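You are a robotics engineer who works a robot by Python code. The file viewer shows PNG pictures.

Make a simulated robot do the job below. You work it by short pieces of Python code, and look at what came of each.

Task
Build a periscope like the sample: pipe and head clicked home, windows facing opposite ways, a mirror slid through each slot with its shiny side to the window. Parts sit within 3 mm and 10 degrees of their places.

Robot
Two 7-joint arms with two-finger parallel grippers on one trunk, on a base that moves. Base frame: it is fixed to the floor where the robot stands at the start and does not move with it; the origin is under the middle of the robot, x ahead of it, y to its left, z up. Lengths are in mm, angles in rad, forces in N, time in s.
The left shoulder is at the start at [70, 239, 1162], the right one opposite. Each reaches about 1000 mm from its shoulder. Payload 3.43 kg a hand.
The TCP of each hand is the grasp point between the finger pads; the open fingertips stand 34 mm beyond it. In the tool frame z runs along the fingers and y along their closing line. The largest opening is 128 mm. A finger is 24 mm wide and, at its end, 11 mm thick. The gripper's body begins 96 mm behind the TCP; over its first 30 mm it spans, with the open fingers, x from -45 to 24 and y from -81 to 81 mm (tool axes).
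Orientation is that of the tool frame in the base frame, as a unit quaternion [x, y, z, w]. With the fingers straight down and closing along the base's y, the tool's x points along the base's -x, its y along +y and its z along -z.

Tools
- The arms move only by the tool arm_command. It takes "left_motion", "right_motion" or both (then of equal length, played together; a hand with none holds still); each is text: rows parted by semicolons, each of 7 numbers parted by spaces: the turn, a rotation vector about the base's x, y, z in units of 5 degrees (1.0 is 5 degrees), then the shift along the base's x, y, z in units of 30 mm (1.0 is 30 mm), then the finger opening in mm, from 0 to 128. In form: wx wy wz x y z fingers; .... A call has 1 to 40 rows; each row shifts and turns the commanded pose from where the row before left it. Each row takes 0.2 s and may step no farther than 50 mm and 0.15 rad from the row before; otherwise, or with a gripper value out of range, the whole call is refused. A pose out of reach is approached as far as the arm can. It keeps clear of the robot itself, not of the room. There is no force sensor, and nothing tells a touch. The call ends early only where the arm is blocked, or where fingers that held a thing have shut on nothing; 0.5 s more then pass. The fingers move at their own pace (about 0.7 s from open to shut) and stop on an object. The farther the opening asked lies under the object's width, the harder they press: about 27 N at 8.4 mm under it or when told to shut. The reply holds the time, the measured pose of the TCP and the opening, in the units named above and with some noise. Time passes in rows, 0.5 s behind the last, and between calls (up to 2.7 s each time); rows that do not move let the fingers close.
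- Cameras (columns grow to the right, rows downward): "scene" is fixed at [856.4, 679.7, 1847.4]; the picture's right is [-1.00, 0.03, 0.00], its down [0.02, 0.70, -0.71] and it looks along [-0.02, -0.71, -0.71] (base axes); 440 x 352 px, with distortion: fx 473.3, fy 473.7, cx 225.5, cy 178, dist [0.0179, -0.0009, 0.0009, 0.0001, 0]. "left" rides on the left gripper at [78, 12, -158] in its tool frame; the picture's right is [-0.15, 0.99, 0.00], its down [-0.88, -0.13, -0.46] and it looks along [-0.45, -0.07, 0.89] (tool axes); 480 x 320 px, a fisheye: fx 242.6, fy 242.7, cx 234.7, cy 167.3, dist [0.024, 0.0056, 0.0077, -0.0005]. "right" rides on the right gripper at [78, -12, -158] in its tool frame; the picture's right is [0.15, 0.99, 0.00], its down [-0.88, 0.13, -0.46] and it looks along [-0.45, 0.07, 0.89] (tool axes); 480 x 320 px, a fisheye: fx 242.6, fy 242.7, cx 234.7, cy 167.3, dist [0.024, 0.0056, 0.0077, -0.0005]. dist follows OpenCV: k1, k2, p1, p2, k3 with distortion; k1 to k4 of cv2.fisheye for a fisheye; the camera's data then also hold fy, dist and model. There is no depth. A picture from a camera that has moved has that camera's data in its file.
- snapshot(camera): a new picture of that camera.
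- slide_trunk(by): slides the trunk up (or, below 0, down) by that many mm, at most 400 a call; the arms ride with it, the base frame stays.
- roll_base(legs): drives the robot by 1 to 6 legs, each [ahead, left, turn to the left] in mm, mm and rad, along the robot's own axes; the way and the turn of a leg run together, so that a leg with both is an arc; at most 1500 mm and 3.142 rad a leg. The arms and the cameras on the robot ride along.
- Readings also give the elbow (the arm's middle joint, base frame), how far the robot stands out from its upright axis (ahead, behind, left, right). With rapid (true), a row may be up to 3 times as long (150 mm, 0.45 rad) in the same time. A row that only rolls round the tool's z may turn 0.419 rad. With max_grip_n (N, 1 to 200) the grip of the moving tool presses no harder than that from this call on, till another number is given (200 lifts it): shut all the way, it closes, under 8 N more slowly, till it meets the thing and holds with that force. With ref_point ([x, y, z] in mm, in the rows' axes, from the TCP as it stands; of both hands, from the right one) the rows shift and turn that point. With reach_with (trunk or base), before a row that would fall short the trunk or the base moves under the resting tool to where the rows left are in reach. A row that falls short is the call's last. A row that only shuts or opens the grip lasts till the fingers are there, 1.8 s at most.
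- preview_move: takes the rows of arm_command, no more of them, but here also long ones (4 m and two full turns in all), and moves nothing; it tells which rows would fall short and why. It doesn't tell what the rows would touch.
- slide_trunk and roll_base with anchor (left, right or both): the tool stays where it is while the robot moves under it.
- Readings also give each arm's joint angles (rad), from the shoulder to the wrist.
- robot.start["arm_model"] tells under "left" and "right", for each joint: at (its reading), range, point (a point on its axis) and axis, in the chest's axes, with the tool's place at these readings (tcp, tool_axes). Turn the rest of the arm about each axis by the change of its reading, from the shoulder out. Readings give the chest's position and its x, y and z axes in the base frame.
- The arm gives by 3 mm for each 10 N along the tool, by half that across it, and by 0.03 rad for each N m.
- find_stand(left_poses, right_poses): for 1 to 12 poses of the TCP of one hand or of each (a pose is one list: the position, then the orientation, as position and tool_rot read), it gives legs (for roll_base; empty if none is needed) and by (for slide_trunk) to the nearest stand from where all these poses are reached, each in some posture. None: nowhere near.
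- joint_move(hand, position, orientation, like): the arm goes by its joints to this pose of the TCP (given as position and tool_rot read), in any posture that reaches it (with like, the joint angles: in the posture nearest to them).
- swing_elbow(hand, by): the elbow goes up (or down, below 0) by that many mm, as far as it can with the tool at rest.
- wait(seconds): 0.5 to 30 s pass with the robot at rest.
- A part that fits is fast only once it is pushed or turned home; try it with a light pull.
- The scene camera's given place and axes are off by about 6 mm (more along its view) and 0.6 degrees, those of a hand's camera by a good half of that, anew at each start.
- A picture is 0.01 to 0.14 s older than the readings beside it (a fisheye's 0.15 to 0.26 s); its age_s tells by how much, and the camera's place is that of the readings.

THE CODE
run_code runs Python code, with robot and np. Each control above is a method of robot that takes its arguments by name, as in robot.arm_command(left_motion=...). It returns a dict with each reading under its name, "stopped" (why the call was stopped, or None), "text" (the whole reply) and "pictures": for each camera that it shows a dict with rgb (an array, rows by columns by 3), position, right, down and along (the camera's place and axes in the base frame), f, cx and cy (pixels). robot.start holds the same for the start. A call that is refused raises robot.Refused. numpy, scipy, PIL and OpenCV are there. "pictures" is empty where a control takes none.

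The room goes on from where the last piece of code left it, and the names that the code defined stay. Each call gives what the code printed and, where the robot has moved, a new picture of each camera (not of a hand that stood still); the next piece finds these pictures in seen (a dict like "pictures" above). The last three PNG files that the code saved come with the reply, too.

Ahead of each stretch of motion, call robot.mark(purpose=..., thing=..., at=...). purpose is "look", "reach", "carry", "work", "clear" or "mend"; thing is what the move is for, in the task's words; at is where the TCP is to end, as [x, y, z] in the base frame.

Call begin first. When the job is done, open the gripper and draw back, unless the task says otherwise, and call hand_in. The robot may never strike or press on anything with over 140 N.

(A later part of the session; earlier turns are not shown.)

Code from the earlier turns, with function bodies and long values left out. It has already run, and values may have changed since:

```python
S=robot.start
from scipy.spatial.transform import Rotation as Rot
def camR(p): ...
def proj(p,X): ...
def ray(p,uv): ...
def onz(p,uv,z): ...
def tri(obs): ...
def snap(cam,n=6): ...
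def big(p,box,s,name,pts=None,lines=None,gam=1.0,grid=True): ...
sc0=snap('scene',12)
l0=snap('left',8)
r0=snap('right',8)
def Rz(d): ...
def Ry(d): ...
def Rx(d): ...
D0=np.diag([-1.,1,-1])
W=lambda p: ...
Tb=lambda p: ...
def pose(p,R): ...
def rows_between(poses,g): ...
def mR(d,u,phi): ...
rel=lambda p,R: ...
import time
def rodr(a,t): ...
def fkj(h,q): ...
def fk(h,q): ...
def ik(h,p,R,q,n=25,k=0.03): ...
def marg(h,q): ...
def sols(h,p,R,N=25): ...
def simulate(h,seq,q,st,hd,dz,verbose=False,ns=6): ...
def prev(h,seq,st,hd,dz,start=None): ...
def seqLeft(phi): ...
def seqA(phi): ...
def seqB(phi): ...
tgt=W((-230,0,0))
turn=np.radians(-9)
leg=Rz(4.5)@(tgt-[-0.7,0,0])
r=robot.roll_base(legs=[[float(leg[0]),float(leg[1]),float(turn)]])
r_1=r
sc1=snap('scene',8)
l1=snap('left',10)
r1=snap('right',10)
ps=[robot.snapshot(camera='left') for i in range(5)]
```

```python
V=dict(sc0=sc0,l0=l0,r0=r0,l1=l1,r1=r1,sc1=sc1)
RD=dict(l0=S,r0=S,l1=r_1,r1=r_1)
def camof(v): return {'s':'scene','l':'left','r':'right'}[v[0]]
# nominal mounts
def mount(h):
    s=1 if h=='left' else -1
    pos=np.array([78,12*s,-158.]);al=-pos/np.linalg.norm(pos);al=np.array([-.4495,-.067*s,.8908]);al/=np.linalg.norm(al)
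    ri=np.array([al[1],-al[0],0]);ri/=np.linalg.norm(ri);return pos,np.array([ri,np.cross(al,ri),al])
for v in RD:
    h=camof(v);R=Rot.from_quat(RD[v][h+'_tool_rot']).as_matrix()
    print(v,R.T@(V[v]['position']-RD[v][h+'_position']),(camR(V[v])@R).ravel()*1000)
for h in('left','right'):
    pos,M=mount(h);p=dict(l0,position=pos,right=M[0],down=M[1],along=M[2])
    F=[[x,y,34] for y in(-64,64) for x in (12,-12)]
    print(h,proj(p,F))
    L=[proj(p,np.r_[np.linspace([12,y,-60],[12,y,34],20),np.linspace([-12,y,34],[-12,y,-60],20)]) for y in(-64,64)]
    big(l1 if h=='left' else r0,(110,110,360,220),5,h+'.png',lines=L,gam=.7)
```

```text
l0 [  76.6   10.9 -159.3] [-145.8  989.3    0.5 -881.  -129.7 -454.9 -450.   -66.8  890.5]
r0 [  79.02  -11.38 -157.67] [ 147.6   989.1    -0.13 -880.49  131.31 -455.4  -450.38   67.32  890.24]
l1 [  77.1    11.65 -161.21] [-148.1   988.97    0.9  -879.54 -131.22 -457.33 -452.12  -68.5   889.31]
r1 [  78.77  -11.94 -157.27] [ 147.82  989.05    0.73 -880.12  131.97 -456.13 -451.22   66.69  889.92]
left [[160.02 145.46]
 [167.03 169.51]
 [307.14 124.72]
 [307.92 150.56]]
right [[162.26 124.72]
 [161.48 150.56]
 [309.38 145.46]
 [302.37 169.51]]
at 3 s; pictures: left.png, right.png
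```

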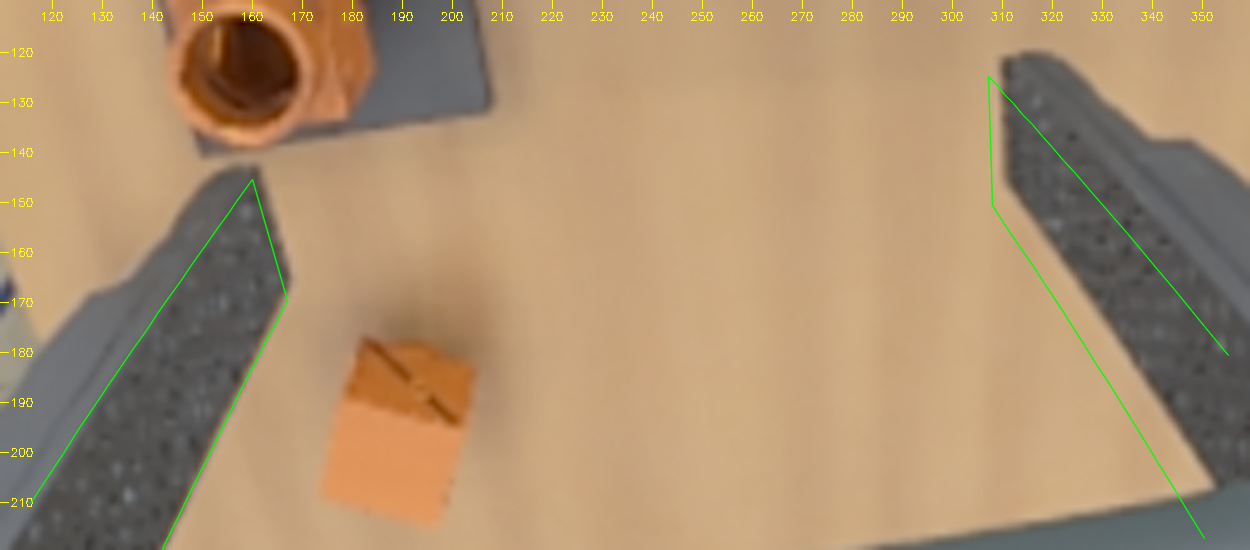

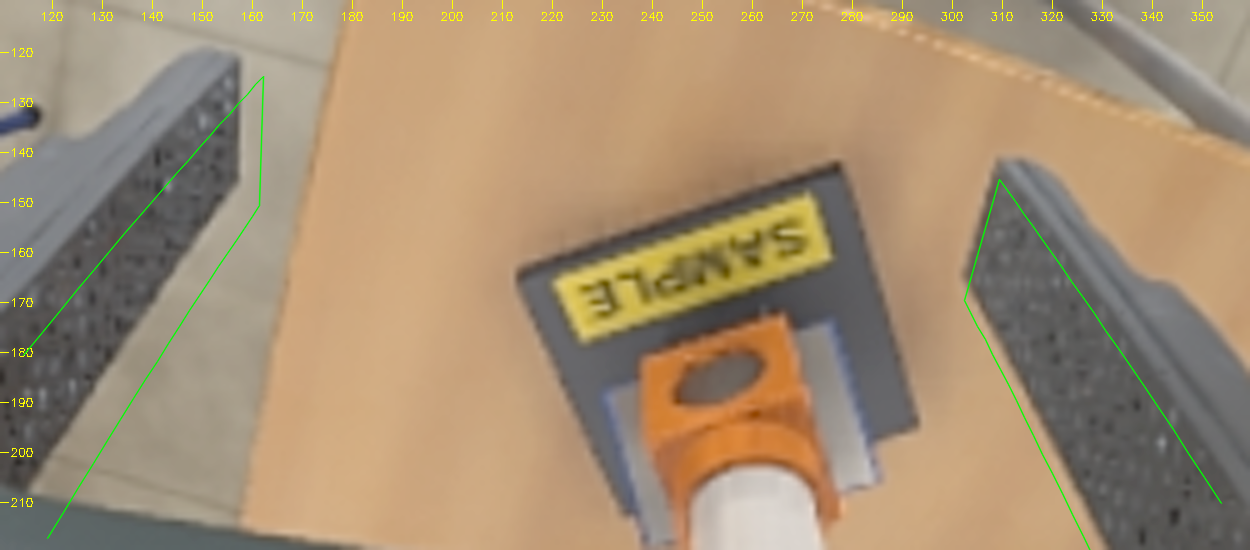

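```python
from scipy.ndimage import map_coordinates
P={};PRI={}
def par(n,v,s,mean=None):
    P[n]=np.atleast_1d(np.array(v,float));PRI[n]=(P[n].copy() if mean is None else np.atleast_1d(np.array(mean,float)),np.broadcast_to(np.array(s,float),P[n].shape).copy())
def rv(w): 
    t=np.linalg.norm(w);return np.eye(3) if t<1e-12 else rodr(w/t,np.radians(t))
par('cscene',[0]*6,[6,7,7,.6,.6,.6]);par('cleft',[0]*6,[3,3,3,.35,.35,.35]);par('cright',[0]*6,[3,3,3,.35,.35,.35])
for n,v,s in [('zt',758,10),('a',64,3),('tp',10,2),('c',26,2),('ch',26,3),('zc',76,6),('zs',122,6),('ro',25,2),('ri',20.5,2),('rw',16,2),('rp',20,2),('rc',24,2),('rci',20,2),('Lp',145,10),('hc',20,5),('hs',20,5),('ml',43,3),('mw',30,3),('mt',1.8,.6),('sl',30,.01),('zh',267,8)]: par(n,v,s)
par('fin',[0,0,34,12],[.4,.7,1,.5])
VW={}
def addview(n,pic,rd,objs,ex=()):
    h=camof(n);d=dict(pic=pic,h=h,objs=list(objs),obs=None,man=[],ex=list(ex))
    if h!='scene':
        pos,M=mount(h);Rc=Rot.from_matrix(camR(pic).T@M);Rt=Rot.from_quat(rd[h+'_tool_rot'])
        R=Rot.concatenate([Rc,Rt]).mean().as_matrix()
        d['c']=(pic['position']+np.array(rd[h+'_position'])+R@pos)/2;d['R']=R;d['gap']=rd[h+'_finger_gap']
        par('v'+n,[0]*6,[.7,.7,.7,.08,.08,.08])
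    VW[n]=d
def toolpose(n):
    d=VW[n];e=P['v'+n];R=rv(e[3:])@d['R'];return d['c']+e[:3]-R@mount(d['h'])[0],R
MNT={h:mount(h) for h in('left','right')};mount=lambda h:MNT[h]
def cam(n):
    d=VW[n];e=P['c'+d['h']];p=d['pic']
    if d['h']=='scene': c=p['position']+e[:3];M=camR(p)@rv(e[3:]).T
    else:
        t,R=toolpose(n);pos,M=mount(d['h']);c=t+R@(pos+e[:3]);M=M@rv(e[3:]).T@R.T
    return dict(p,position=c,right=M[0],down=M[1],along=M[2])
g=lambda n:P[n][0]
rz=lambda d:rodr(np.array([0,0,1.]),np.radians(d))
def e_box(c,h,n=8):
    X=[];T=[];t=(np.arange(n)+.5)/n*1.7-.85
    for ax in range(3):
        o=[i for i in range(3) if i!=ax]
        for s1 in(-1,1):
            for s2 in(-1,1):
                x=np.zeros((n,3));x[:,ax]=t;x[:,o[0]]=s1;x[:,o[1]]=s2;X.append(x);T.append(np.tile(np.eye(3)[ax],(n,1)))
    return np.concatenate(X),np.concatenate(T)
BX,BT=e_box(0,0)
def ebox(c,h): return np.array(c)+BX*np.array(h),BT
AN=np.arange(32)*np.pi/16;CX=np.c_[np.cos(AN),np.sin(AN),0*AN];CT=np.c_[-np.sin(AN),np.cos(AN),0*AN]
def ecirc(z,r): return CX*r+[0,0,z],CT
def esil(z0,z1,r,c,n):
    a=np.arctan2(c[1],c[0]);b=np.arccos(min(1,r/np.hypot(c[0],c[1])));z=z0+(z1-z0)*(np.arange(n)+.5)/n
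    return np.concatenate([np.c_[np.full(n,r*np.cos(a+s*b)),np.full(n,r*np.sin(a+s*b)),z] for s in(-1,1)]),np.tile([0,0,1.],(2*n,1))
def eslot(z):
    t=np.linspace(-18,18,12);return np.concatenate([np.c_[t,np.full(12,s*g('c')),z+t] for s in(-1,1)]),np.tile([.7071,0,.7071],(24,1))
def shape(ty,c,gap=0):
    # edges: name,(X,T),kind ; solids
    if ty=='foot':
        pl=([0,0,g('tp')/2],[g('a'),g('a'),g('tp')/2]);cu=([0,0,g('zc')],[g('c'),g('c'),g('ch')])
        return [('plate',ebox(*pl),'sil'),('cube',ebox(*cu),'e'),('ro',ecirc(g('zs'),g('ro')),'e'),('ri',ecirc(g('zs'),g('ri')),'e'),('rs',esil(g('zc')+g('ch'),g('zs'),g('ro'),c,3),'e'),('win',(CX[:,[2,0,1]]*g('rw')+[-g('c'),0,g('zc')],CT[:,[2,0,1]]),'e'),('slot',eslot(g('zc')),'line')],[('b',*pl),('b',*cu),('c',g('zc'),g('zs'),g('ro'))]
    if ty=='head':
        cu=([0,0,0],[g('c'),g('c'),g('ch')])
        return [('cube',ebox(*cu),'e'),('win',(CX[:,[2,0,1]]*g('rw')+[g('c'),0,0],CT[:,[2,0,1]]),'e'),('slot',eslot(0),'line')],[('b',*cu),('c',-g('ch')-g('hs'),0,g('rp'))]
    if ty=='pipe':
        L=g('Lp')
        return [('bot',ecirc(0,g('rp')),'e'),('rc',ecirc(L,g('rc')),'e'),('rci',ecirc(L,g('rci')),'e'),('rc0',ecirc(L-g('hc'),g('rc')),'sil'),('ps',esil(0,L-g('hc'),g('rp'),c,14),'e'),('cs',esil(L-g('hc'),L,g('rc'),c,3),'e')],[('c',0,L,g('rp')),('c',L-g('hc'),L,g('rc'))]
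    if ty=='mirror':
        b=([0,0,0],[g('ml'),g('mt'),g('mw')]);X,T=ebox(*b);k=T[:,1]==0
        return [('m',(X[k],T[k]),'sil')],[('b',*b)]
    if ty=='rack': return [],[('b',[0,0,10],[20,68,11])]
    if ty=='fingers':
        fx,fy,fz,fw=P['fin'];y=gap/2+fy;z=np.linspace(-20,fz-4,10);x=np.linspace(-8,8,6);X=[];T=[]
        for s in(-1,1):
            X+=[np.c_[np.full(10,fx-fw),np.full(10,s*y),z],np.c_[x,np.full(6,s*y),np.full(6,fz)],np.c_[np.full(2,fx+fw),s*(y+np.array([2,4])),np.full(2,fz)]];T+=[np.tile([0,0,1.],(10,1)),np.tile([1.,0,0],(6,1)),np.tile([0,1.,0],(2,1))]
        return [('f',(np.concatenate(X),np.concatenate(T)),'sil')],[('b',[fx,s*(y+5.5),fz-65],[fw,5.5,65]) for s in(-1,1)]+[('b',[fx,s*(y+11),-55],[fw,11,55]) for s in(-1,1)]+[('b',[-5,0,-115],[33,85,20])]
def hit(sol,c,X,eps=.4):
    D=X-c
    with np.errstate(all='ignore'):
        if sol[0]=='b':
            lo=(np.array(sol[1])-np.array(sol[2])+eps-c)/D;hi=(np.array(sol[1])+np.array(sol[2])-eps-c)/D
            t0=np.minimum(lo,hi).max(1);t1=np.maximum(lo,hi).min(1)
        else:
            a=(D[:,:2]**2).sum(1);b=D[:,:2]@c[:2];cc=c[:2]@c[:2]-(sol[3]-eps)**2;q=np.sqrt(b*b-a*cc)
            lo=(sol[1]+eps-c[2])/D[:,2];hi=(sol[2]-eps-c[2])/D[:,2]
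            t0=np.maximum((-b-q)/a,np.minimum(lo,hi));t1=np.minimum((-b+q)/a,np.maximum(lo,hi))
    return (t0<t1)&(t0<1)&(t1>0)
OB={'fingers':('fingers',toolpose)}
def geom(n,full=False):
    d=VW[n];C=cam(n);X=[];T=[];K=[];N=[];SO=[]
    for o in d['objs']:
        ty,f=OB[o];t,R=f(n);E,so=shape(ty,R.T@(C['position']-t),d.get('gap',0))
        for nm,(x,tt),k in E:
            X.append(x@R.T+t)
            if full: T.append(tt@R.T);K+=[k]*len(x);N+=[o+'.'+nm]*len(x)
        SO+=[(o,s,t,R) for s in so]
    X=np.concatenate(X)
    if not full: return C,X
    return C,X,np.concatenate(T),np.array(K),np.array(N),SO
def visible(n):
    C,X,T,K,N,SO=geom(n,True);c=C['position'];uv=proj(C,X);tg=proj(C,X+T*.5)-uv;ln=np.linalg.norm(tg,axis=1);tg/=ln[:,None]+1e-9;nr=np.c_[-tg[:,1],tg[:,0]]
    H,Wd=C['rgb'].shape[:2];ok=(uv[:,0]>3)&(uv[:,0]<Wd-4)&(uv[:,1]>3)&(uv[:,1]<H-4)
    on=np.array([a.split('.')[0] for a in N]);dist=np.linalg.norm(X-c,axis=1)
    side=[np.zeros(len(X),bool) for s in(0,1)];rs=[ray(C,uv+s*.3*nr) for s in(-1,1)];r2=[ray(C,uv+s*2.5*nr) for s in(-1,1)];clr=np.ones(len(X),bool)
    for o,s,t,R in SO:
        cl=R.T@(c-t);ok&=~hit(s,cl,(X-t)@R)
        for i in(0,1):
            side[i]|=(on==o)&hit(s,cl,(c+rs[i]*5000-t)@R,0)
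            clr&=~((on!=o)&hit(s,cl,(c+r2[i]*(dist-8)[:,None]-t)@R,0))
    return C,uv,tg,nr,K,N,ok,ok&clr&~((K=='sil')&side[0]&side[1])
def extract(n,rng=2.5,thr=5):
    C,uv,tg,nr,K,N,_,ok=visible(n);d=VW[n];im=C['rgb'].astype(float)
    for e in d['ex']:
        if isinstance(e,str): ok&=~np.char.startswith(N,e)
        else: ok&=~((uv[:,0]>e[0])&(uv[:,0]<e[2])&(uv[:,1]>e[1])&(uv[:,1]<e[3]))
    Y=im@[.299,.587,.114];ch=[Y,.5*(im[...,2]-Y),.5*(im[...,0]-Y)]
    s=np.arange(-rng-2.5,rng+2.51,.1);I=[];U=[];Wt=[]
    for i in np.where(ok)[0]:
        q=uv[i]+s[:,None,None]*nr[i]+np.array([-1,0,1.])[None,:,None]*tg[i]
        pr=np.stack([map_coordinates(a,[q[...,1],q[...,0]],order=1,mode='nearest').mean(1) for a in ch],1)
        if K[i]=='line': G_=(pr[50:,0]+pr[:-50,0])/2-(pr[20:-30,0]+pr[25:-25,0]+pr[30:-20,0])/3
        else: G_=np.linalg.norm(pr[32:-18]-pr[18:-32],axis=1)/1.4
        ss=s[25:-25];j=np.argmax(G_*np.exp(-.25*(ss/rng)**2));
        while 0<j<len(ss)-1 and G_[j+1]>G_[j]: j+=1
        while 0<j<len(ss)-1 and G_[j-1]>G_[j]: j-=1
        if j<=0 or j>=len(ss)-1 or G_[j]<thr: continue
        m=(np.abs(ss-ss[j])<1.01);w=np.maximum(G_[m]-.8*G_[j],0)
        I.append(i);U.append(uv[i]+nr[i]*(w@ss[m])/w.sum());Wt.append(min(1,G_[j]/15))
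    I=np.array(I,int);d['obs']=(I,np.array(U).reshape(-1,2),nr[I],np.array(Wt),N[I])
def vres(n):
    d=VW[n];o=[np.zeros(0)]
    if d['obs'] is not None:
        C,X=geom(n);I,U,nr,w,_=d['obs'];o.append(((proj(C,X[I])-U)*nr).sum(1)*w/.5)
    else: C=cam(n)
    for ob,f,uv,sg in d['man']:
        t,R=OB[ob][1](n);o.append((proj(C,t+R@np.array(f(),float))[0]-uv)/sg)
    return np.concatenate(o)
SD={}
def solve(views=None,free=None,it=4):
    views=views or list(VW);free=free or list(P);idx=[(k,i) for k in free for i in range(len(P[k]))]
    for _ in range(it):
        Hh=np.diag([1/PRI[k][1][i]**2 for k,i in idx]);b=np.array([(P[k][i]-PRI[k][0][i])/PRI[k][1][i]**2 for k,i in idx])
        for n in views:
            r=vres(n);J=np.zeros((len(r),len(idx)))
            for j,(k,i) in enumerate(idx):
                if k[0]=='v' and k[1:] in VW and k[1:]!=n and k[1:] not in VW[n].get('dep',()): continue
                if k in OB and not any(o.startswith(k) for o in VW[n]['objs']) and k!='foot': continue
                P[k][i]+=.01;J[:,j]=(vres(n)-r)/.01;P[k][i]-=.01
            w=1/(1+(r/1.2)**2);nm=2*len(VW[n]['man'])
            if nm: w[-nm:]=1/np.sqrt(1+(r[-nm:]/2)**2)
            Hh+=J.T@(J*w[:,None]);b+=J.T@(w*r)
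        Cv=np.linalg.inv(Hh);dx=-Cv@b
        for j,(k,i) in enumerate(idx): P[k][i]+=dx[j];SD.setdefault(k,{})[i]=round(float(np.sqrt(Cv[j,j])),2)
def show(n,box,s,name,gam=1.):
    C,uv,tg,nr,K,N,vis,ok=visible(n)
    L=[[u-.5*t,u+.5*t] for u,t in zip(uv[vis],tg[vis])]
    big(C,box,s,name,lines=L,gam=gam)
def report(keys=None):
    for k in keys or P: print(k,P[k],list(SD.get(k,{}).values()))
def ontable(n,ty,v,z):
    par(n,v,[20,20,20]);OB[n]=(ty,lambda vw:(np.array([P[n][0],P[n][1],g('zt')+z()]),rz(P[n][2])))
ontable('samp','foot',[570,-300,29],lambda:0);ontable('foot','foot',[802,-316,-9],lambda:0)
ontable('head','head',[987,-343,57],lambda:g('hs')+g('ch'));ontable('pipe','pipe',[910,-442,0],lambda:0)
OB['samph']=('head',lambda v:(np.array([*P['samp'][:2],g('zt')+g('zh')]),rz(P['samp'][2])))
OB['sampp']=('pipe',lambda v:(np.array([*P['samp'][:2],g('zt')+g('zh')-g('ch')-g('Lp')]),rz(P['samp'][2])))
RM=np.array([[0,-1,0],[.70711,0,-.70711],[.70711,0,.70711]]).T
par('smo',[0,0],3)
for k,zz,i in(('sampm1','zc',0),('sampm2','zh',1)): OB[k]=('mirror',lambda v,zz=zz,i=i:(np.array([*P['samp'][:2],g('zt')+g(zz)])+rz(P['samp'][2])@[0,P['smo'][i],0],rz(P['samp'][2])@RM))
par('mz',35,5)
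for k,v in(('m1',[736,-116,-9,0]),('m2',[752,-28,-9,0])):
    par(k,v,[20,20,2,2]);OB[k]=('mirror',lambda vw,k=k:(np.array([*P[k][:2],g('zt')+g('mz')]),rz(P[k][2])@rv(np.array([P[k][3],0,0]))))
OB['rack']=('rack',lambda v:(np.array([*(P['m1'][:2]+P['m2'][:2])/2,g('zt')]),rz(-9)))
SAMP=['samp','samph','sampp','sampm1','sampm2'];ALL=SAMP+['foot','head','pipe','m1','m2','rack']
addview('sc0',sc0,None,ALL)
for n in('l0','r0','l1','r1'): addview(n,V[n],RD[n],ALL+['fingers'])
pl=lambda x,y:(lambda:[x*g('a'),y*g('a'),g('tp')]);cb=lambda x,y,z:(lambda:[x*g('c'),y*g('c'),z*g('ch')]);fb=lambda x,y,z:(lambda:[x*g('c'),y*g('c'),g('zc')+z*g('ch')]);mc=lambda x,z,y=0:(lambda:[x*g('ml'),y*g('mt'),z*g('mw')])
fc=lambda x,y:(lambda:[P['fin'][0]+x*P['fin'][3],y*(64+P['fin'][1]),P['fin'][2]])
def man(n,L,sg=.8): VW[n]['man']=[(o,f,np.array(uv),sg) for o,f,uv in L]
FL=[('fingers',fc(1,-1),(161,142.5)),('fingers',fc(-1,-1),(168,165.5)),('fingers',fc(1,1),(310,120.7)),('fingers',fc(-1,1),(310.7,146))]
FR=[('fingers',fc(1,-1),(157.7,120.3)),('fingers',fc(-1,-1),(157.3,145.7)),('fingers',fc(1,1),(309.3,141.3)),('fingers',fc(-1,1),(302,165))]
man('sc0',[('samp',pl(-1,1),(339.7,209)),('samp',pl(1,1),(308.5,223.5)),('samp',pl(1,-1),(283.2,197)),('m1',mc(-1,1),(278,240.5)),('m1',mc(1,1),(246.3,236.7)),('m1',mc(-1,-1),(276.3,254.3)),('m1',mc(1,-1),(245.7,251)),('m2',mc(-1,1),(275.5,267.7)),('m2',mc(1,1),(242.5,264)),('m2',mc(-1,-1),(274.3,281.8)),('samph',cb(1,1,1),(321.7,143.3)),('samph',cb(1,-1,1),(309.8,133)),('samph',cb(1,1,-1),(319,158.5)),('samph',cb(-1,1,1),(338,137)),('samph',cb(-1,-1,1),(325,126.3)),('samp',fb(1,1,-1),(311.3,205)),
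 ('foot',pl(1,-1),(218,181.7)),('foot',pl(-1,-1),(255.3,185.3)),('foot',pl(-1,1),(250.8,216)),('foot',pl(1,1),(211.7,212)),('foot',lambda:[0,0,g('zs')],(234,175)),('foot',fb(1,1,-1),(223.7,197.5)),('foot',fb(-1,1,-1),(242,199.3)),
 ('head',cb(-1,-1,1),(172,171)),('head',cb(-1,1,1),(185.7,177.7)),('head',cb(1,1,1),(175,187.5)),('head',cb(1,-1,1),(160.7,181)),('pipe',lambda:[0,0,0],(199.7,173)),('pipe',lambda:[0,0,g('Lp')],(198,143.3))])
man('l0',FL+[('samp',pl(-1,1),(91.3,74.5)),('samp',pl(1,1),(125,113.5)),('samp',pl(1,-1),(92.5,148.9)),('m1',mc(-1,1),(176.7,162.5)),('m1',mc(1,1),(181,198.5)),('m1',mc(-1,-1),(182.3,151)),('m2',mc(1,1),(222.8,200)),('m2',mc(-1,-1),(223.5,151)),('samph',cb(1,1,1),(18,175.3)),('samph',cb(1,-1,1),(8,194.5)),('samph',cb(1,1,-1),(41.5,156.7)),('samp',fb(1,1,-1),(99,118)),('foot',pl(-1,-1),(90.3,182.5))])
man('r0',FR+[('samp',pl(-1,1),(278,143.7)),('samp',pl(1,1),(293.5,194.7)),('samp',pl(1,-1),(234.5,213)),('samp',pl(-1,-1),(212.8,165.5)),('samp',fb(-1,1,-1),(266.3,172.3)),('samp',fb(-1,-1,-1),(238,181.3))])
man('l1',FL+[('samp',pl(-1,1),(101,4.5)),('samp',pl(1,1),(142.7,37.5)),('foot',pl(-1,-1),(136,87.3)),('foot',pl(-1,1),(197.5,74)),('foot',pl(1,1),(207.3,131.7)),('foot',pl(1,-1),(149.5,141)),('foot',lambda:[0,0,g('zs')],(157.7,123.7)),('foot',fb(-1,1,-1),(179.7,96)),('foot',fb(-1,-1,1),(142.5,108)),('foot',fb(1,1,1),(178.7,133.5)),('head',cb(-1,1,1),(178.3,189.3)),('head',cb(1,1,1),(202.5,196)),('head',cb(1,-1,1),(197,215.5)),('head',cb(-1,-1,1),(173.5,209)),('m1',mc(-1,1),(260.7,17)),('m1',mc(1,1),(266.7,67.7)),('m2',mc(-1,1),(313.7,14)),('m2',mc(1,1),(317.3,63.5))])
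man('r1',FR+[('samp',pl(-1,1),(385.7,51.3)),('samp',pl(-1,-1),(326.7,78.5)),('samp',pl(1,-1),(349,136)),('samph',cb(-1,-1,-1),(437.7,125)),('samph',cb(-1,1,-1),(469,105)),('samph',cb(-1,-1,1),(474.5,142.5)),('samph',cb(1,-1,1),(473,187.7)),('m1',mc(-1,1),(439.5,168)),('m1',mc(1,1),(422,201)),('m2',mc(1,1),(444.7,203.5))])
t=time.time();solve(it=5);report();print(time.time()-t)
for n in VW: print(n,np.sqrt(np.mean(vres(n)**2))*.8)
```

```text
cscene [ 0.26 -3.93 -1.55 -0.29 -0.07  0.29] [4.64, 4.93, 4.88, 0.23, 0.19, 0.19]
cleft [-1.63 -3.09 -1.73 -0.4  -0.26  0.32] [0.95, 0.92, 1.58, 0.21, 0.18, 0.14]
cright [-4.33  1.66  2.06 -0.3  -0.08  0.03] [0.88, 0.81, 1.55, 0.19, 0.16, 0.14]
zt [761.39] [2.62]
a [61.02] [0.33]
tp [12.46] [1.62]
c [26.68] [0.25]
ch [26.05] [0.43]
zc [67.5] [2.03]
zs [114.26] [2.7]
ro [25.] [2.0]
ri [20.5] [2.0]
rw [16.] [2.0]
rp [20.] [2.0]
rc [24.] [2.0]
rci [20.] [2.0]
Lp [131.41] [4.2]
hc [20.] [5.0]
hs [18.53] [2.82]
ml [42.62] [0.45]
mw [30.34] [1.15]
mt [1.8] [0.6]
sl [30.] [0.01]
zh [254.03] [1.94]
fin [ 0.12  0.83 33.96 11.66] [0.39, 0.5, 0.94, 0.19]
samp [ 573.86 -299.11   28.59] [0.96, 0.96, 0.36]
foot [ 808.64 -321.68   -9.75] [1.4, 1.31, 0.49]
head [ 993.36 -352.28   54.54] [2.11, 2.06, 1.19]
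pipe [ 917.55 -448.85    0.  ] [2.5, 4.37, 20.0]
smo [0. 0.] [3.0, 3.0]
mz [38.22] [2.1]
m1 [ 740.71 -118.79   -9.52   -0.23] [1.3, 1.31, 0.76, 1.32]
m2 [755.74 -31.   -10.02  -0.57] [1.38, 1.39, 0.92, 1.38]
vl0 [ 0.03  0.03  0.58  0.   -0.05  0.03] [0.63, 0.65, 0.65, 0.07, 0.07, 0.08]
vr0 [ 0.21 -0.04 -0.01  0.   -0.02 -0.01] [0.65, 0.64, 0.68, 0.08, 0.07, 0.08]
vl1 [-0.44  0.57 -0.2   0.07  0.05 -0.06] [0.64, 0.64, 0.67, 0.07, 0.07, 0.08]
vr1 [ 0.16 -0.49 -0.37 -0.01  0.02 -0.01] [0.62, 0.65, 0.65, 0.07, 0.07, 0.08]
2.1433138847351074
sc0 0.4540186161548947
l0 0.7937775130275712
r0 0.7419136514037303
l1 13.545334314577833
r1 0.7094014631295268
at 3 s; pictures: none, as the robot has not moved
```

```python
m=VW['l1']['man'];m[4]=('samp',pl(-1,-1),m[4][2],.8);m[5]=('samp',pl(1,-1),m[5][2],.8)
solve(it=3)
for n in VW: VW[n]['man']=[(a,b,c,1.5) for a,b,c,d in VW[n]['man']]
for k in range(3):
    for n in VW: extract(n,2.5 if k==0 else 1.5)
    solve(it=3)
report()
for n in VW: print(n,len(vres(n)),np.median(np.abs(vres(n)))*.5)
show('sc0',(155,120,345,290),6,'a.png');show('l1',(120,0,330,225),5,'b.png',.7);show('r1',(320,40,480,215),6,'c.png')
```

```text
cscene [ 1.66 -7.87 -1.01 -0.24 -0.28  0.  ] [2.27, 2.84, 2.78, 0.13, 0.06, 0.09]
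cleft [-1.14 -2.11 -1.12 -0.16 -0.53  0.4 ] [0.71, 0.42, 1.46, 0.1, 0.07, 0.08]
cright [-4.54  1.9   2.   -0.28 -0.06  0.06] [0.7, 0.39, 1.45, 0.09, 0.08, 0.08]
zt [760.22] [1.77]
a [60.78] [0.14]
tp [13.55] [0.77]
c [26.88] [0.07]
ch [26.38] [0.13]
zc [69.82] [0.54]
zs [115.23] [0.57]
ro [20.03] [0.12]
ri [20.07] [0.13]
rw [16.81] [0.14]
rp [20.12] [0.12]
rc [23.89] [0.26]
rci [21.98] [0.7]
Lp [132.14] [1.08]
hc [24.64] [0.9]
hs [20.45] [0.86]
ml [42.09] [0.14]
mw [29.39] [0.26]
mt [2.05] [0.13]
sl [30.] [0.01]
zh [254.86] [0.74]
fin [ 0.09  0.64 33.9  11.71] [0.39, 0.48, 0.94, 0.12]
samp [ 573.99 -298.39   27.97] [0.78, 0.51, 0.14]
foot [ 809.77 -324.41   -9.53] [0.9, 0.6, 0.19]
head [ 994.26 -355.62   54.91] [1.15, 0.93, 0.56]
pipe [ 916.91 -450.49  -30.49] [1.08, 1.56, 2.18]
smo [-0.11 -0.37] [0.23, 0.28]
mz [38.44] [0.71]
m1 [ 742.42 -120.42  -10.43   -1.77] [0.89, 0.64, 0.34, 0.46]
m2 [757.46 -32.12  -9.8   -0.91] [0.94, 0.71, 0.31, 0.48]
vl0 [-0.57  0.39  0.46  0.07 -0.09 -0.02] [0.54, 0.6, 0.5, 0.07, 0.07, 0.07]
vr0 [ 0.3   0.41  0.15  0.04 -0.05  0.05] [0.59, 0.56, 0.6, 0.07, 0.07, 0.07]
vl1 [-0.06 -0.28 -0.14 -0.05  0.09 -0.03] [0.56, 0.55, 0.52, 0.07, 0.07, 0.07]
vr1 [ 0.26 -0.41 -0.47 -0.05  0.06 -0.01] [0.53, 0.6, 0.51, 0.07, 0.07, 0.07]
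sc0 850 0.168047106331985
l0 367 0.18515610740642888
r0 195 0.14490909070090036
l1 434 0.1930120949698611
r1 309 0.16159759839915525
at 3 s; pictures: a.png, b.png, c.png
```

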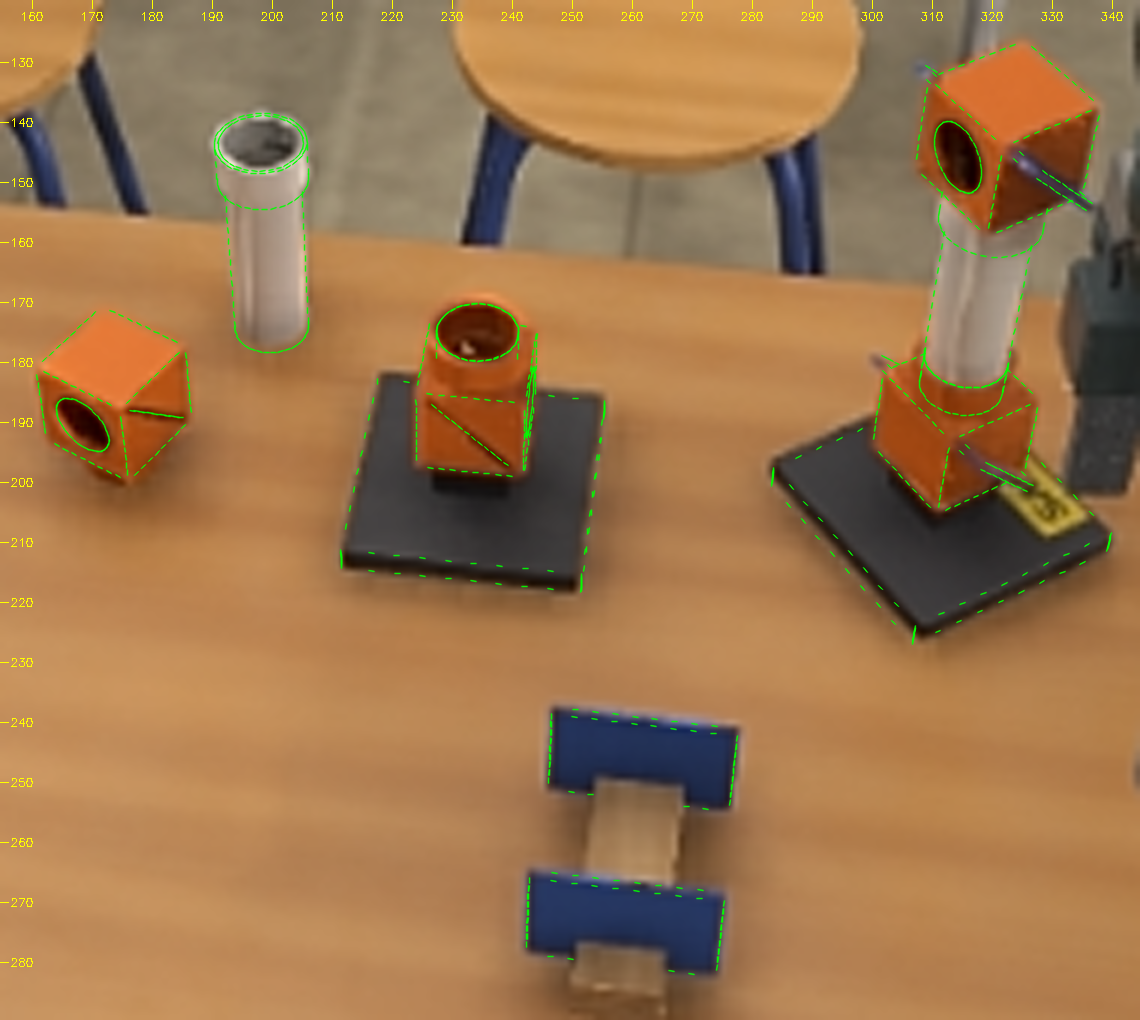

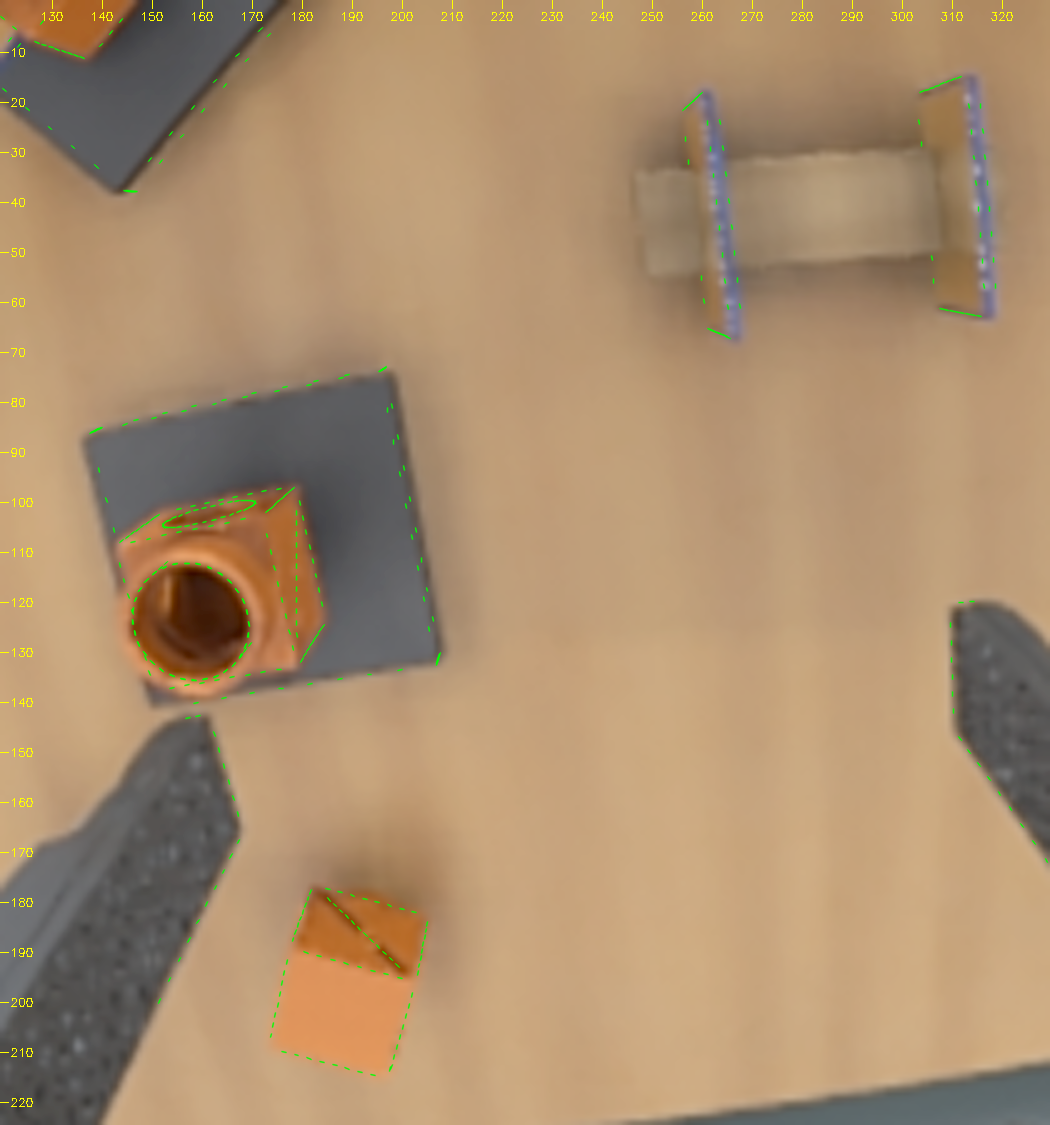

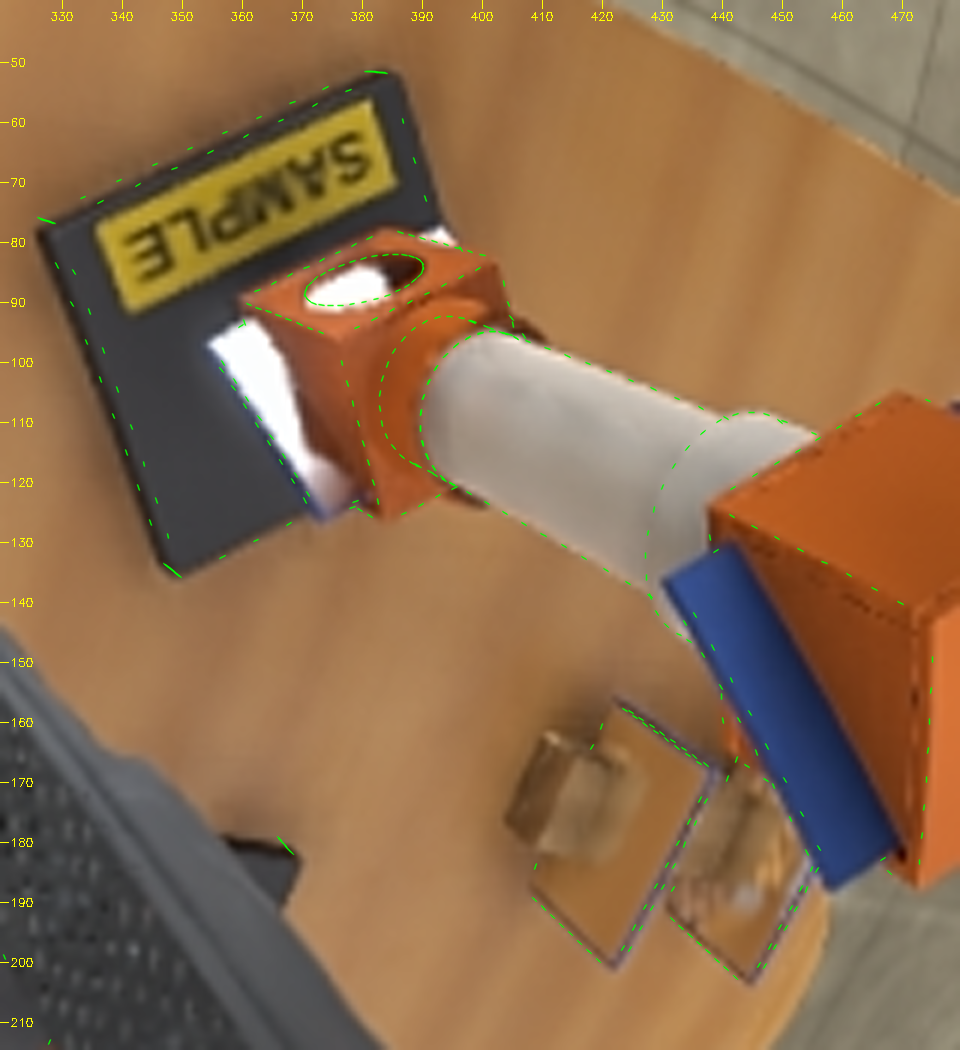

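```python
par('ro',25,.05);par('rci',20,.1);par('tp',10,.1)
for n in VW: VW[n]['ex']=['foot.ro','samp.ro','samp.rs','foot.rs']
for k in range(2):
    for n in VW: extract(n,1.2)
    solve(it=2)
report(['zt','zc','zs','zh','Lp','hs','rp','rc','hc','foot','pipe','head','cleft','cright'])
LAST=r_1
def chest(r=None):
    r=r or LAST;return np.array(r['chest position']),np.array(r['chest axes'])
def ikw(h,p,R,q,**k):
    c,A=chest();return ik(h,A@(np.array(p)-c),A@R,q,**k)
def fkw(h,q):
    c,A=chest();x,R,Pp=fk(h,q);return x@A+c,A.T@R,Pp@A+c
Rp=Rz(-35)@D0;pp=np.array([*P['pipe'][:2],975])
qt,e=ikw('right',pp,Rp,[1.65,0.5,-1.7,1.3,-1.47,1.45,-1.85],k=0);print(qt,e)
q0=np.array(LAST['right_joint angles'])
for t in np.linspace(0,1,11):
    x,R,Pp=fkw('right',q0*(1-t)+qt*t);print(np.round(x),R[:,2],np.round(Pp[3]),np.round(Pp[5]))
```

```text
zt [761.21] [1.76]
zc [68.88] [0.47]
zs [114.4] [0.54]
zh [254.02] [0.7]
Lp [128.68] [1.09]
hs [19.68] [0.85]
rp [20.13] [0.12]
rc [24.19] [0.24]
hc [23.6] [0.81]
foot [ 809.79 -324.83   -9.75] [0.91, 0.62, 0.18]
pipe [ 917.14 -454.33   14.89] [1.09, 1.53, 6.48]
head [ 994.15 -356.14   54.86] [1.17, 0.94, 0.56]
cleft [-1.23 -1.81 -1.08 -0.08 -0.52  0.43] [0.71, 0.43, 1.46, 0.1, 0.07, 0.08]
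cright [-4.59  2.1   1.95 -0.23 -0.04  0.08] [0.7, 0.39, 1.45, 0.09, 0.08, 0.08]
[ 1.71  0.51 -1.7   1.23 -1.44  1.56 -1.97] 1.3097410114922036e-13
[ 583. -544. 1025.] [ 0.  0. -1.] [ 327. -734. 1376.] [ 582. -544. 1261.]
[ 587. -612. 1027.] [ 0.09  0.07 -0.99] [ 264. -762. 1331.] [ 566. -628. 1261.]
[ 588. -660. 1007.] [ 0.15  0.16 -0.98] [ 226. -782. 1268.] [ 552. -698. 1237.]
[ 599. -684.  970.] [ 0.19  0.27 -0.94] [ 218. -794. 1198.] [ 553. -746. 1193.]
[ 626. -679.  927.] [ 0.2   0.37 -0.91] [ 241. -796. 1132.] [ 578. -767. 1141.]
[ 669. -651.  890.] [ 0.17  0.46 -0.87] [ 291. -789. 1081.] [ 627. -758. 1096.]
[ 721. -606.  868.] [ 0.11  0.5  -0.86] [ 360. -772. 1054.] [ 694. -723. 1071.]
[ 775. -554.  865.] [ 0.04  0.48 -0.87] [ 437. -745. 1055.] [ 766. -668. 1071.]
[ 827. -506.  880.] [-0.02  0.39 -0.92] [ 512. -708. 1085.] [ 832. -599. 1097.]
[ 874. -472.  916.] [-0.04  0.23 -0.97] [ 574. -661. 1139.] [ 883. -526. 1145.]
[ 917. -454.  975.] [-0.  0. -1.] [ 615. -606. 1212.] [ 917. -454. 1211.]
at 3 s; pictures: none, as the robot has not moved
```

```python
for pp in ([900,-460,1020],[820,-490,1025]):
  for q3,q1 in ((-1.7,1.7),(-2.0,2.0),(-2.25,2.2)):
    qt,e=ikw('right',pp,Rp,[q1,0.5,q3,1.3,-1.3,1.45,-1.85],k=0);print(pp,qt,round(e,1))
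    tr=[fkw('right',q0*(1-t)+qt*t) for t in np.linspace(0,1,9)]
    print('  ',[tuple(int(v) for v in a[0]) for a in tr],round(min(-a[1][2,2] for a in tr),2),np.round(tr[-1][2][3]))
```

```text
[900, -460, 1020] [ 1.81  0.54 -1.74  1.29 -1.36  1.58 -1.95] 0.0
   [(582, -543, 1024), (584, -623, 1026), (588, -669, 996), (614, -673, 949), (665, -641, 909), (730, -584, 893), (794, -524, 905), (851, -478, 945), (899, -459, 1020)] 0.85 [ 600. -617. 1246.]
[900, -460, 1020] [ 1.92  0.51 -1.97  1.29 -1.22  1.46 -1.99] 0.0
   [(582, -543, 1024), (581, -620, 1022), (586, -660, 987), (615, -655, 938), (669, -613, 900), (734, -550, 886), (795, -491, 899), (850, -458, 940), (899, -459, 1020)] 0.81 [ 596. -607. 1283.]
[900, -460, 1020] [ 2.    0.48 -2.12  1.29 -1.11  1.37 -2.03] 0.0
   [(582, -543, 1024), (579, -618, 1019), (585, -653, 981), (617, -640, 930), (673, -590, 893), (736, -523, 881), (794, -466, 894), (848, -442, 934), (899, -459, 1020)] 0.78 [ 594. -595. 1308.]
[820, -490, 1025] [ 1.86  0.74 -1.75  1.61 -1.36  1.58 -1.84] 0.0
   [(582, -543, 1024), (575, -613, 1028), (572, -651, 1005), (589, -654, 970), (628, -627, 940), (680, -582, 928), (733, -535, 938), (780, -500, 969), (819, -489, 1025)] 0.89 [ 541. -681. 1251.]
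[820, -490, 1025] [ 2.01  0.71 -1.99  1.61 -1.25  1.44 -1.87] 0.0
   [(582, -543, 1024), (573, -611, 1025), (571, -644, 998), (593, -638, 961), (636, -602, 931), (688, -550, 922), (738, -503, 933), (781, -478, 964), (819, -489, 1025)] 0.85 [ 536. -670. 1295.]
[820, -490, 1025] [ 2.11  0.67 -2.16  1.61 -1.15  1.34 -1.92] 0.0
   [(582, -543, 1024), (571, -610, 1022), (571, -637, 992), (596, -623, 953), (641, -579, 925), (693, -522, 917), (740, -476, 929), (782, -461, 960), (819, -489, 1025)] 0.82 [ 533. -656. 1327.]
at 3 s; pictures: none, as the robot has not moved
```

```python
pp=[860,-478,1055]
qt,e=ikw('right',pp,Rp,[1.8,0.55,-1.7,1.3,-1.3,1.45,-1.85],k=0);print(qt)
robot.mark(purpose='reach',thing='pipe',at=[917,-454,890])
try:
    r=robot.joint_move(hand='right',position=pp,orientation=pose(pp,Rp)[3:],like=list(map(float,qt)));LAST=r
    print(r['text'])
except robot.Refused as e: print('refused',e)
```

```text
[ 1.89  0.64 -1.75  1.43 -1.32  1.61 -1.91]
time_s: 10.5
left_position: [815.5, -192.7, 1083.9]
left_tool_rot: [0.077, 0.997, 0.001, -0.001]
left_finger_gap: 128.0
left_joint angles: [1.803, 0.298, -1.464, 1.607, -1.344, 1.733, -1.803]
left_elbow: [755.5, 134.8, 1263.4]
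right_position: [860.0, -478.3, 1055.3]
right_tool_rot: [0.3, 0.954, 0.0, -0.001]
right_finger_gap: 127.8
right_joint angles: [1.897, 0.649, -1.759, 1.464, -1.319, 1.609, -1.892]
right_elbow: [562.0, -649.3, 1275.0]
trunk travel left (down, up): [-642.0, 298.0]
robot x, y, heading: [230.0, -120.1, -0.154]
stands out: [732.0, 299.0, 402.0, 554.0]
chest position: [235.2, -121.4, 1162.9]
chest axes: [[0.9879, -0.1547, -0.0047], [0.1547, 0.988, 0.0008], [0.0045, -0.0016, 1.0]]
at 10 s; pictures: scene, right
```

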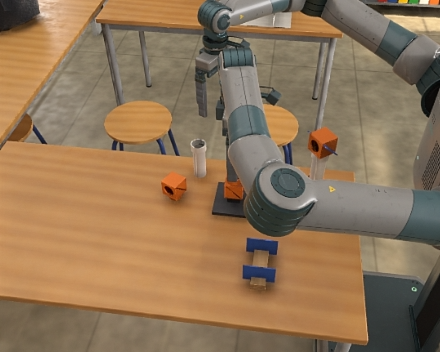

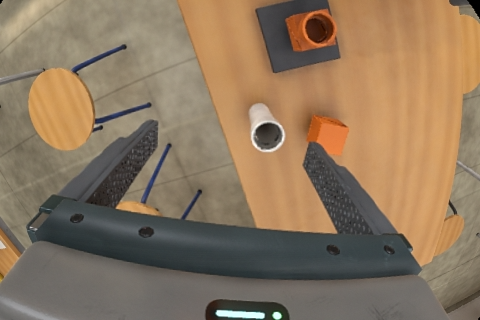

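```python
EX=['foot.ro','samp.ro','samp.rs','foot.rs']
def look(n,objs,rd=None,k=8,ex=()):
    h=camof(n);V[n]=snap(h,k);addview(n,V[n],rd or LAST,list(objs)+(['fingers'] if h!='scene' else []),EX+list(ex))
def refine(ns,rs=(3,1.5,1.2),**k):
    for x in rs:
        for n in ns: extract(n,x)
        solve(it=2,**k)
    for n in ns: print(n,len(vres(n)),np.median(np.abs(vres(n)))*.5)
look('r2',['foot','head','pipe'])
refine(['r2'])
report(['zt','zc','zs','zh','Lp','hs','rp','rc','ri','hc','foot','pipe','head','cleft','cright','vr2'])
big(V['r2'],(240,95,355,165),10,'a.png');show('r2',(235,0,365,165),7,'b.png')
```

```text
r2 319 0.1345667508238521
zt [761.03] [1.68]
zc [68.94] [0.45]
zs [114.68] [0.5]
zh [254.04] [0.64]
Lp [129.06] [0.58]
hs [20.29] [0.56]
rp [20.01] [0.1]
rc [24.05] [0.12]
ri [20.29] [0.1]
hc [23.93] [0.68]
foot [ 810.29 -324.49   -9.73] [0.79, 0.5, 0.15]
pipe [ 917.66 -453.65   11.19] [0.89, 0.59, 2.35]
head [ 994.17 -355.12   55.05] [0.98, 0.63, 0.41]
cleft [-1.41 -2.06 -1.01 -0.13 -0.49  0.38] [0.69, 0.4, 1.45, 0.09, 0.07, 0.07]
cright [-4.5   2.    2.18 -0.28 -0.11  0.09] [0.66, 0.31, 1.43, 0.07, 0.07, 0.06]
vr2 [-0.58 -0.17  0.03 -0.03 -0.04 -0.02] [0.53, 0.55, 0.51, 0.06, 0.06, 0.07]
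at 10 s; pictures: a.png, b.png
```

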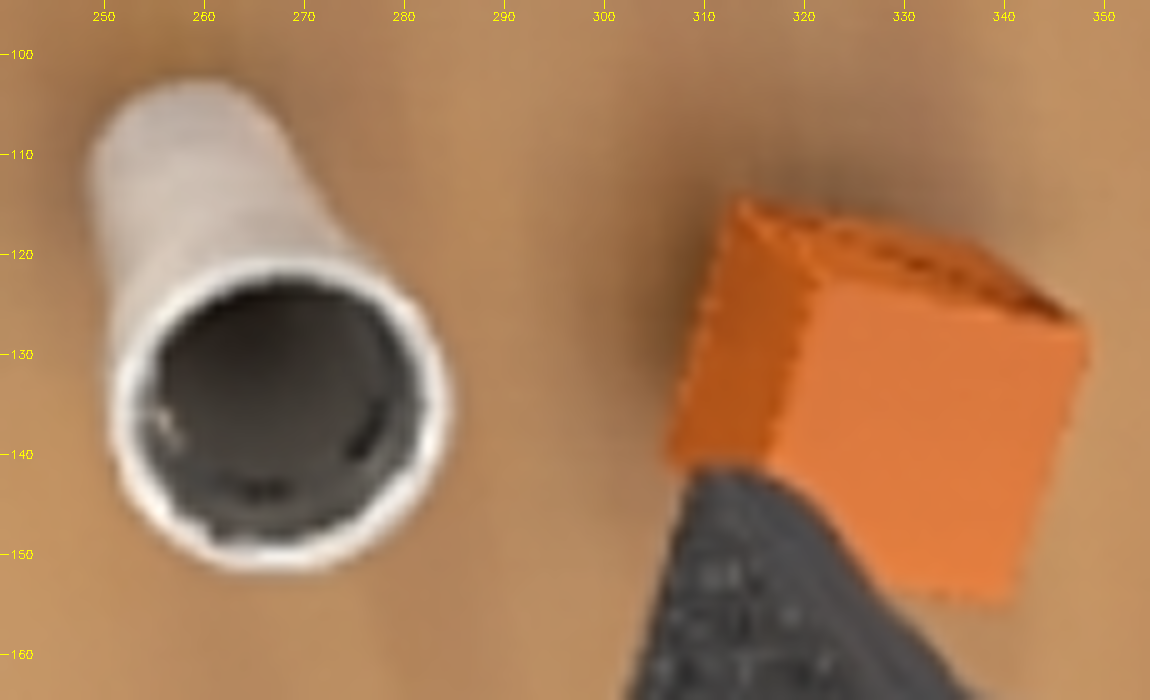

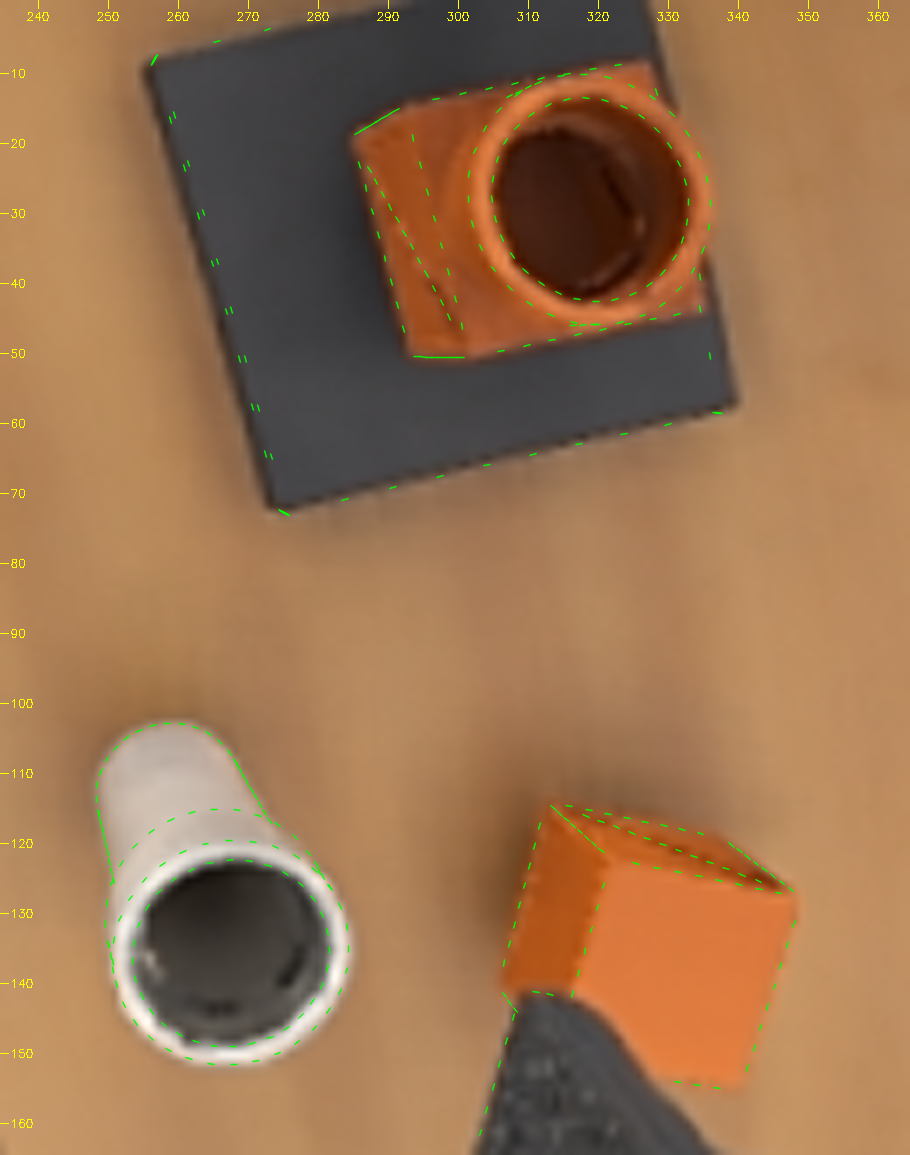

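```python
from scipy.spatial.transform import Slerp
def meas(h,r=None):
    r=r or LAST;return np.array(r[h+'_position'],float),Rot.from_quat(r[h+'_tool_rot']).as_matrix()
CMD={'right':(np.array(pp,float),Rp,128.),'left':(*meas('left'),128.)}
def lerp(a,b,t):
    return (a[0]*(1-t)+b[0]*t,Rot.from_rotvec(Rot.from_matrix(b[1]@a[1].T).as_rotvec()*t).as_matrix()@a[1],a[2]*(1-t)+b[2]*t)
def dense(h,wps,blend):
    w=[CMD[h]]+[(np.array(p,float),R,float(f)) for p,R,f in wps];out=[w[0]]
    for i in range(1,len(w)):
        if i<len(w)-1:
            b=blend[i-1] if hasattr(blend,'__len__') else blend
            A=lerp(w[i],w[i-1],min(.5,b/max(1e-6,np.linalg.norm(w[i][0]-w[i-1][0]))));B=lerp(w[i],w[i+1],min(.5,b/max(1e-6,np.linalg.norm(w[i][0]-w[i+1][0]))))
        else: A=w[i]
        s=out[-1];out+=[lerp(s,A,t) for t in np.linspace(0,1,11)[1:]]
        if i<len(w)-1: out+=[lerp(lerp(A,w[i],t),lerp(w[i],B,t),t) for t in np.linspace(0,1,13)[1:]]
    return out
def plan(h,wps,v=38,om=.125,blend=40,n=None):
    D=dense(h,wps,blend)
    c=np.r_[0,np.cumsum([max(np.linalg.norm(b[0]-a[0])/v,Rot.from_matrix(b[1]@a[1].T).magnitude()/om,1e-7) for a,b in zip(D[:-1],D[1:])])]
    if n is None: n=max(2,int(np.ceil(c[-1]+2.5))) if c[-1]>1.5 else (2 if c[-1]<1 else 3)
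    sp=np.array([min(1,(i+1)/3,(n-i)/4) for i in range(n)]);s=np.cumsum(sp)/sp.sum()*c[-1];o=[]
    for x in s:
        j=min(len(D)-2,max(0,np.searchsorted(c,x)-1));o.append(lerp(D[j],D[j+1],min(1,(x-c[j])/(c[j+1]-c[j]))))
    return o
def totext(h,tr):
    a=CMD[h];o=[]
    for b in tr:
        o.append(' '.join('%.5f'%v for v in [*(Rot.from_matrix(b[1]@a[1].T).as_rotvec(degrees=True)/5),*((b[0]-a[0])/30)])+' %.1f'%min(128,max(0,b[2])));a=b
    return '; '.join(o)
def pv(**trs): print(robot.preview_move(**{h+'_motion':totext(h,t) for h,t in trs.items()})['text'])
def go(kw={},**trs):
    global LAST
    r=robot.arm_command(**{h+'_motion':totext(h,t) for h,t in trs.items()},**kw);LAST=r
    if r['stopped']: print('STOPPED',r['text'])
    else: print([l for l in r['text'].split('\n') if l.split(':')[0] not in r],'t',r['time_s'])
    for h,t in trs.items():
        CMD[h]=t[-1];p,R=meas(h)
        print(h,'cmd',t[-1][0],'meas',p,'err',p-t[-1][0],'rot',Rot.from_matrix(R@t[-1][1].T).as_rotvec(degrees=True),'gap',r[h+'_finger_gap'],'q',np.array(r[h+'_joint angles']),'trunk',r['trunk travel left (down, up)'])
    return r
UZ=np.array([0,0,1.])
d1=rz(P['m1'][2])@[1,0,0];G1=mR(d1,UZ,30);g1=OB['m1'][1](0)[0]-d1*(42+13.9)+UZ*17;print(g1)
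Rmid=rz(-10)@Ry(-12)@Rz(90)@D0
tl=plan('left',[((765,-120,1010),Rmid,80),(g1+[0,0,95],G1,36)],om=.14,blend=60)
gp=np.array([*P['pipe'][:2],880.])
tr=plan('right',[(gp+[0,0,85],Rp,80),(gp,Rp,76)],v=25,blend=35)
print(len(tl),len(tr));tr=plan('right',[(gp+[0,0,85],Rp,80),(gp,Rp,76)],n=len(tl),blend=35)
pv(left=tl,right=tr)
```

```text
[ 687.65 -110.55  815.5 ]
25 11
left hand would fall short: row 25 (row 25: joint 4 at its end (1 is at the shoulder); short by 4.0 mm and 0.035 rad; the last pose is in reach with the trunk moved by 50.0 mm; with reach_with the robot looks for a place from which the rows are in reach)
at 10 s; pictures: scene
```

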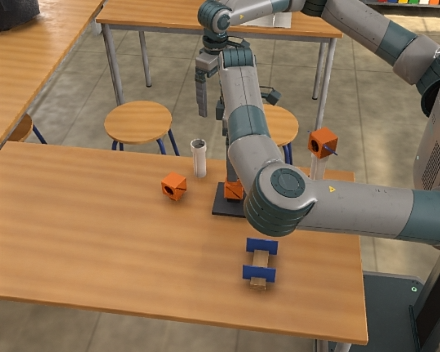

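```python
wl=[((775,-125,1010),Rmid,80),(g1+d1*35+[0,0,100],G1,36)]
pv(left=plan('left',wl+[(g1,G1,36)],om=.14,blend=60))
tl=plan('left',wl,om=.14,blend=60)
tr=plan('right',[(gp+[0,0,85],Rp,80),(gp,Rp,76)],n=len(tl),blend=35)
t=robot.preview_move(left_motion=totext('left',tl),right_motion=totext('right',tr))['text'];print(t)
if 'short' not in t:
    robot.mark(purpose='reach',thing='pipe',at=list(map(float,gp)))
    r=go(left=tl,right=tr)
```

```text
every row is in reach
every row is in reach
[] t 16.9
left cmd [ 722.08 -116.85  915.5 ] meas [ 721.2 -114.6  916.7] err [-0.88  2.25  1.2 ] rot [0.13 0.18 0.17] gap 36.0 q [ 1.5   0.47 -1.64  2.45 -2.17  1.75  1.91] trunk [-642.0, 298.0]
right cmd [ 917.66 -453.65  880.  ] meas [ 916.7 -453.4  879.3] err [-0.96  0.25 -0.7 ] rot [0.14 0.07 0.09] gap 77.7 q [ 1.64  0.51 -1.83  1.27 -1.44  1.37 -1.95] trunk [-642.0, 298.0]
at 17 s; pictures: scene, right, left
```

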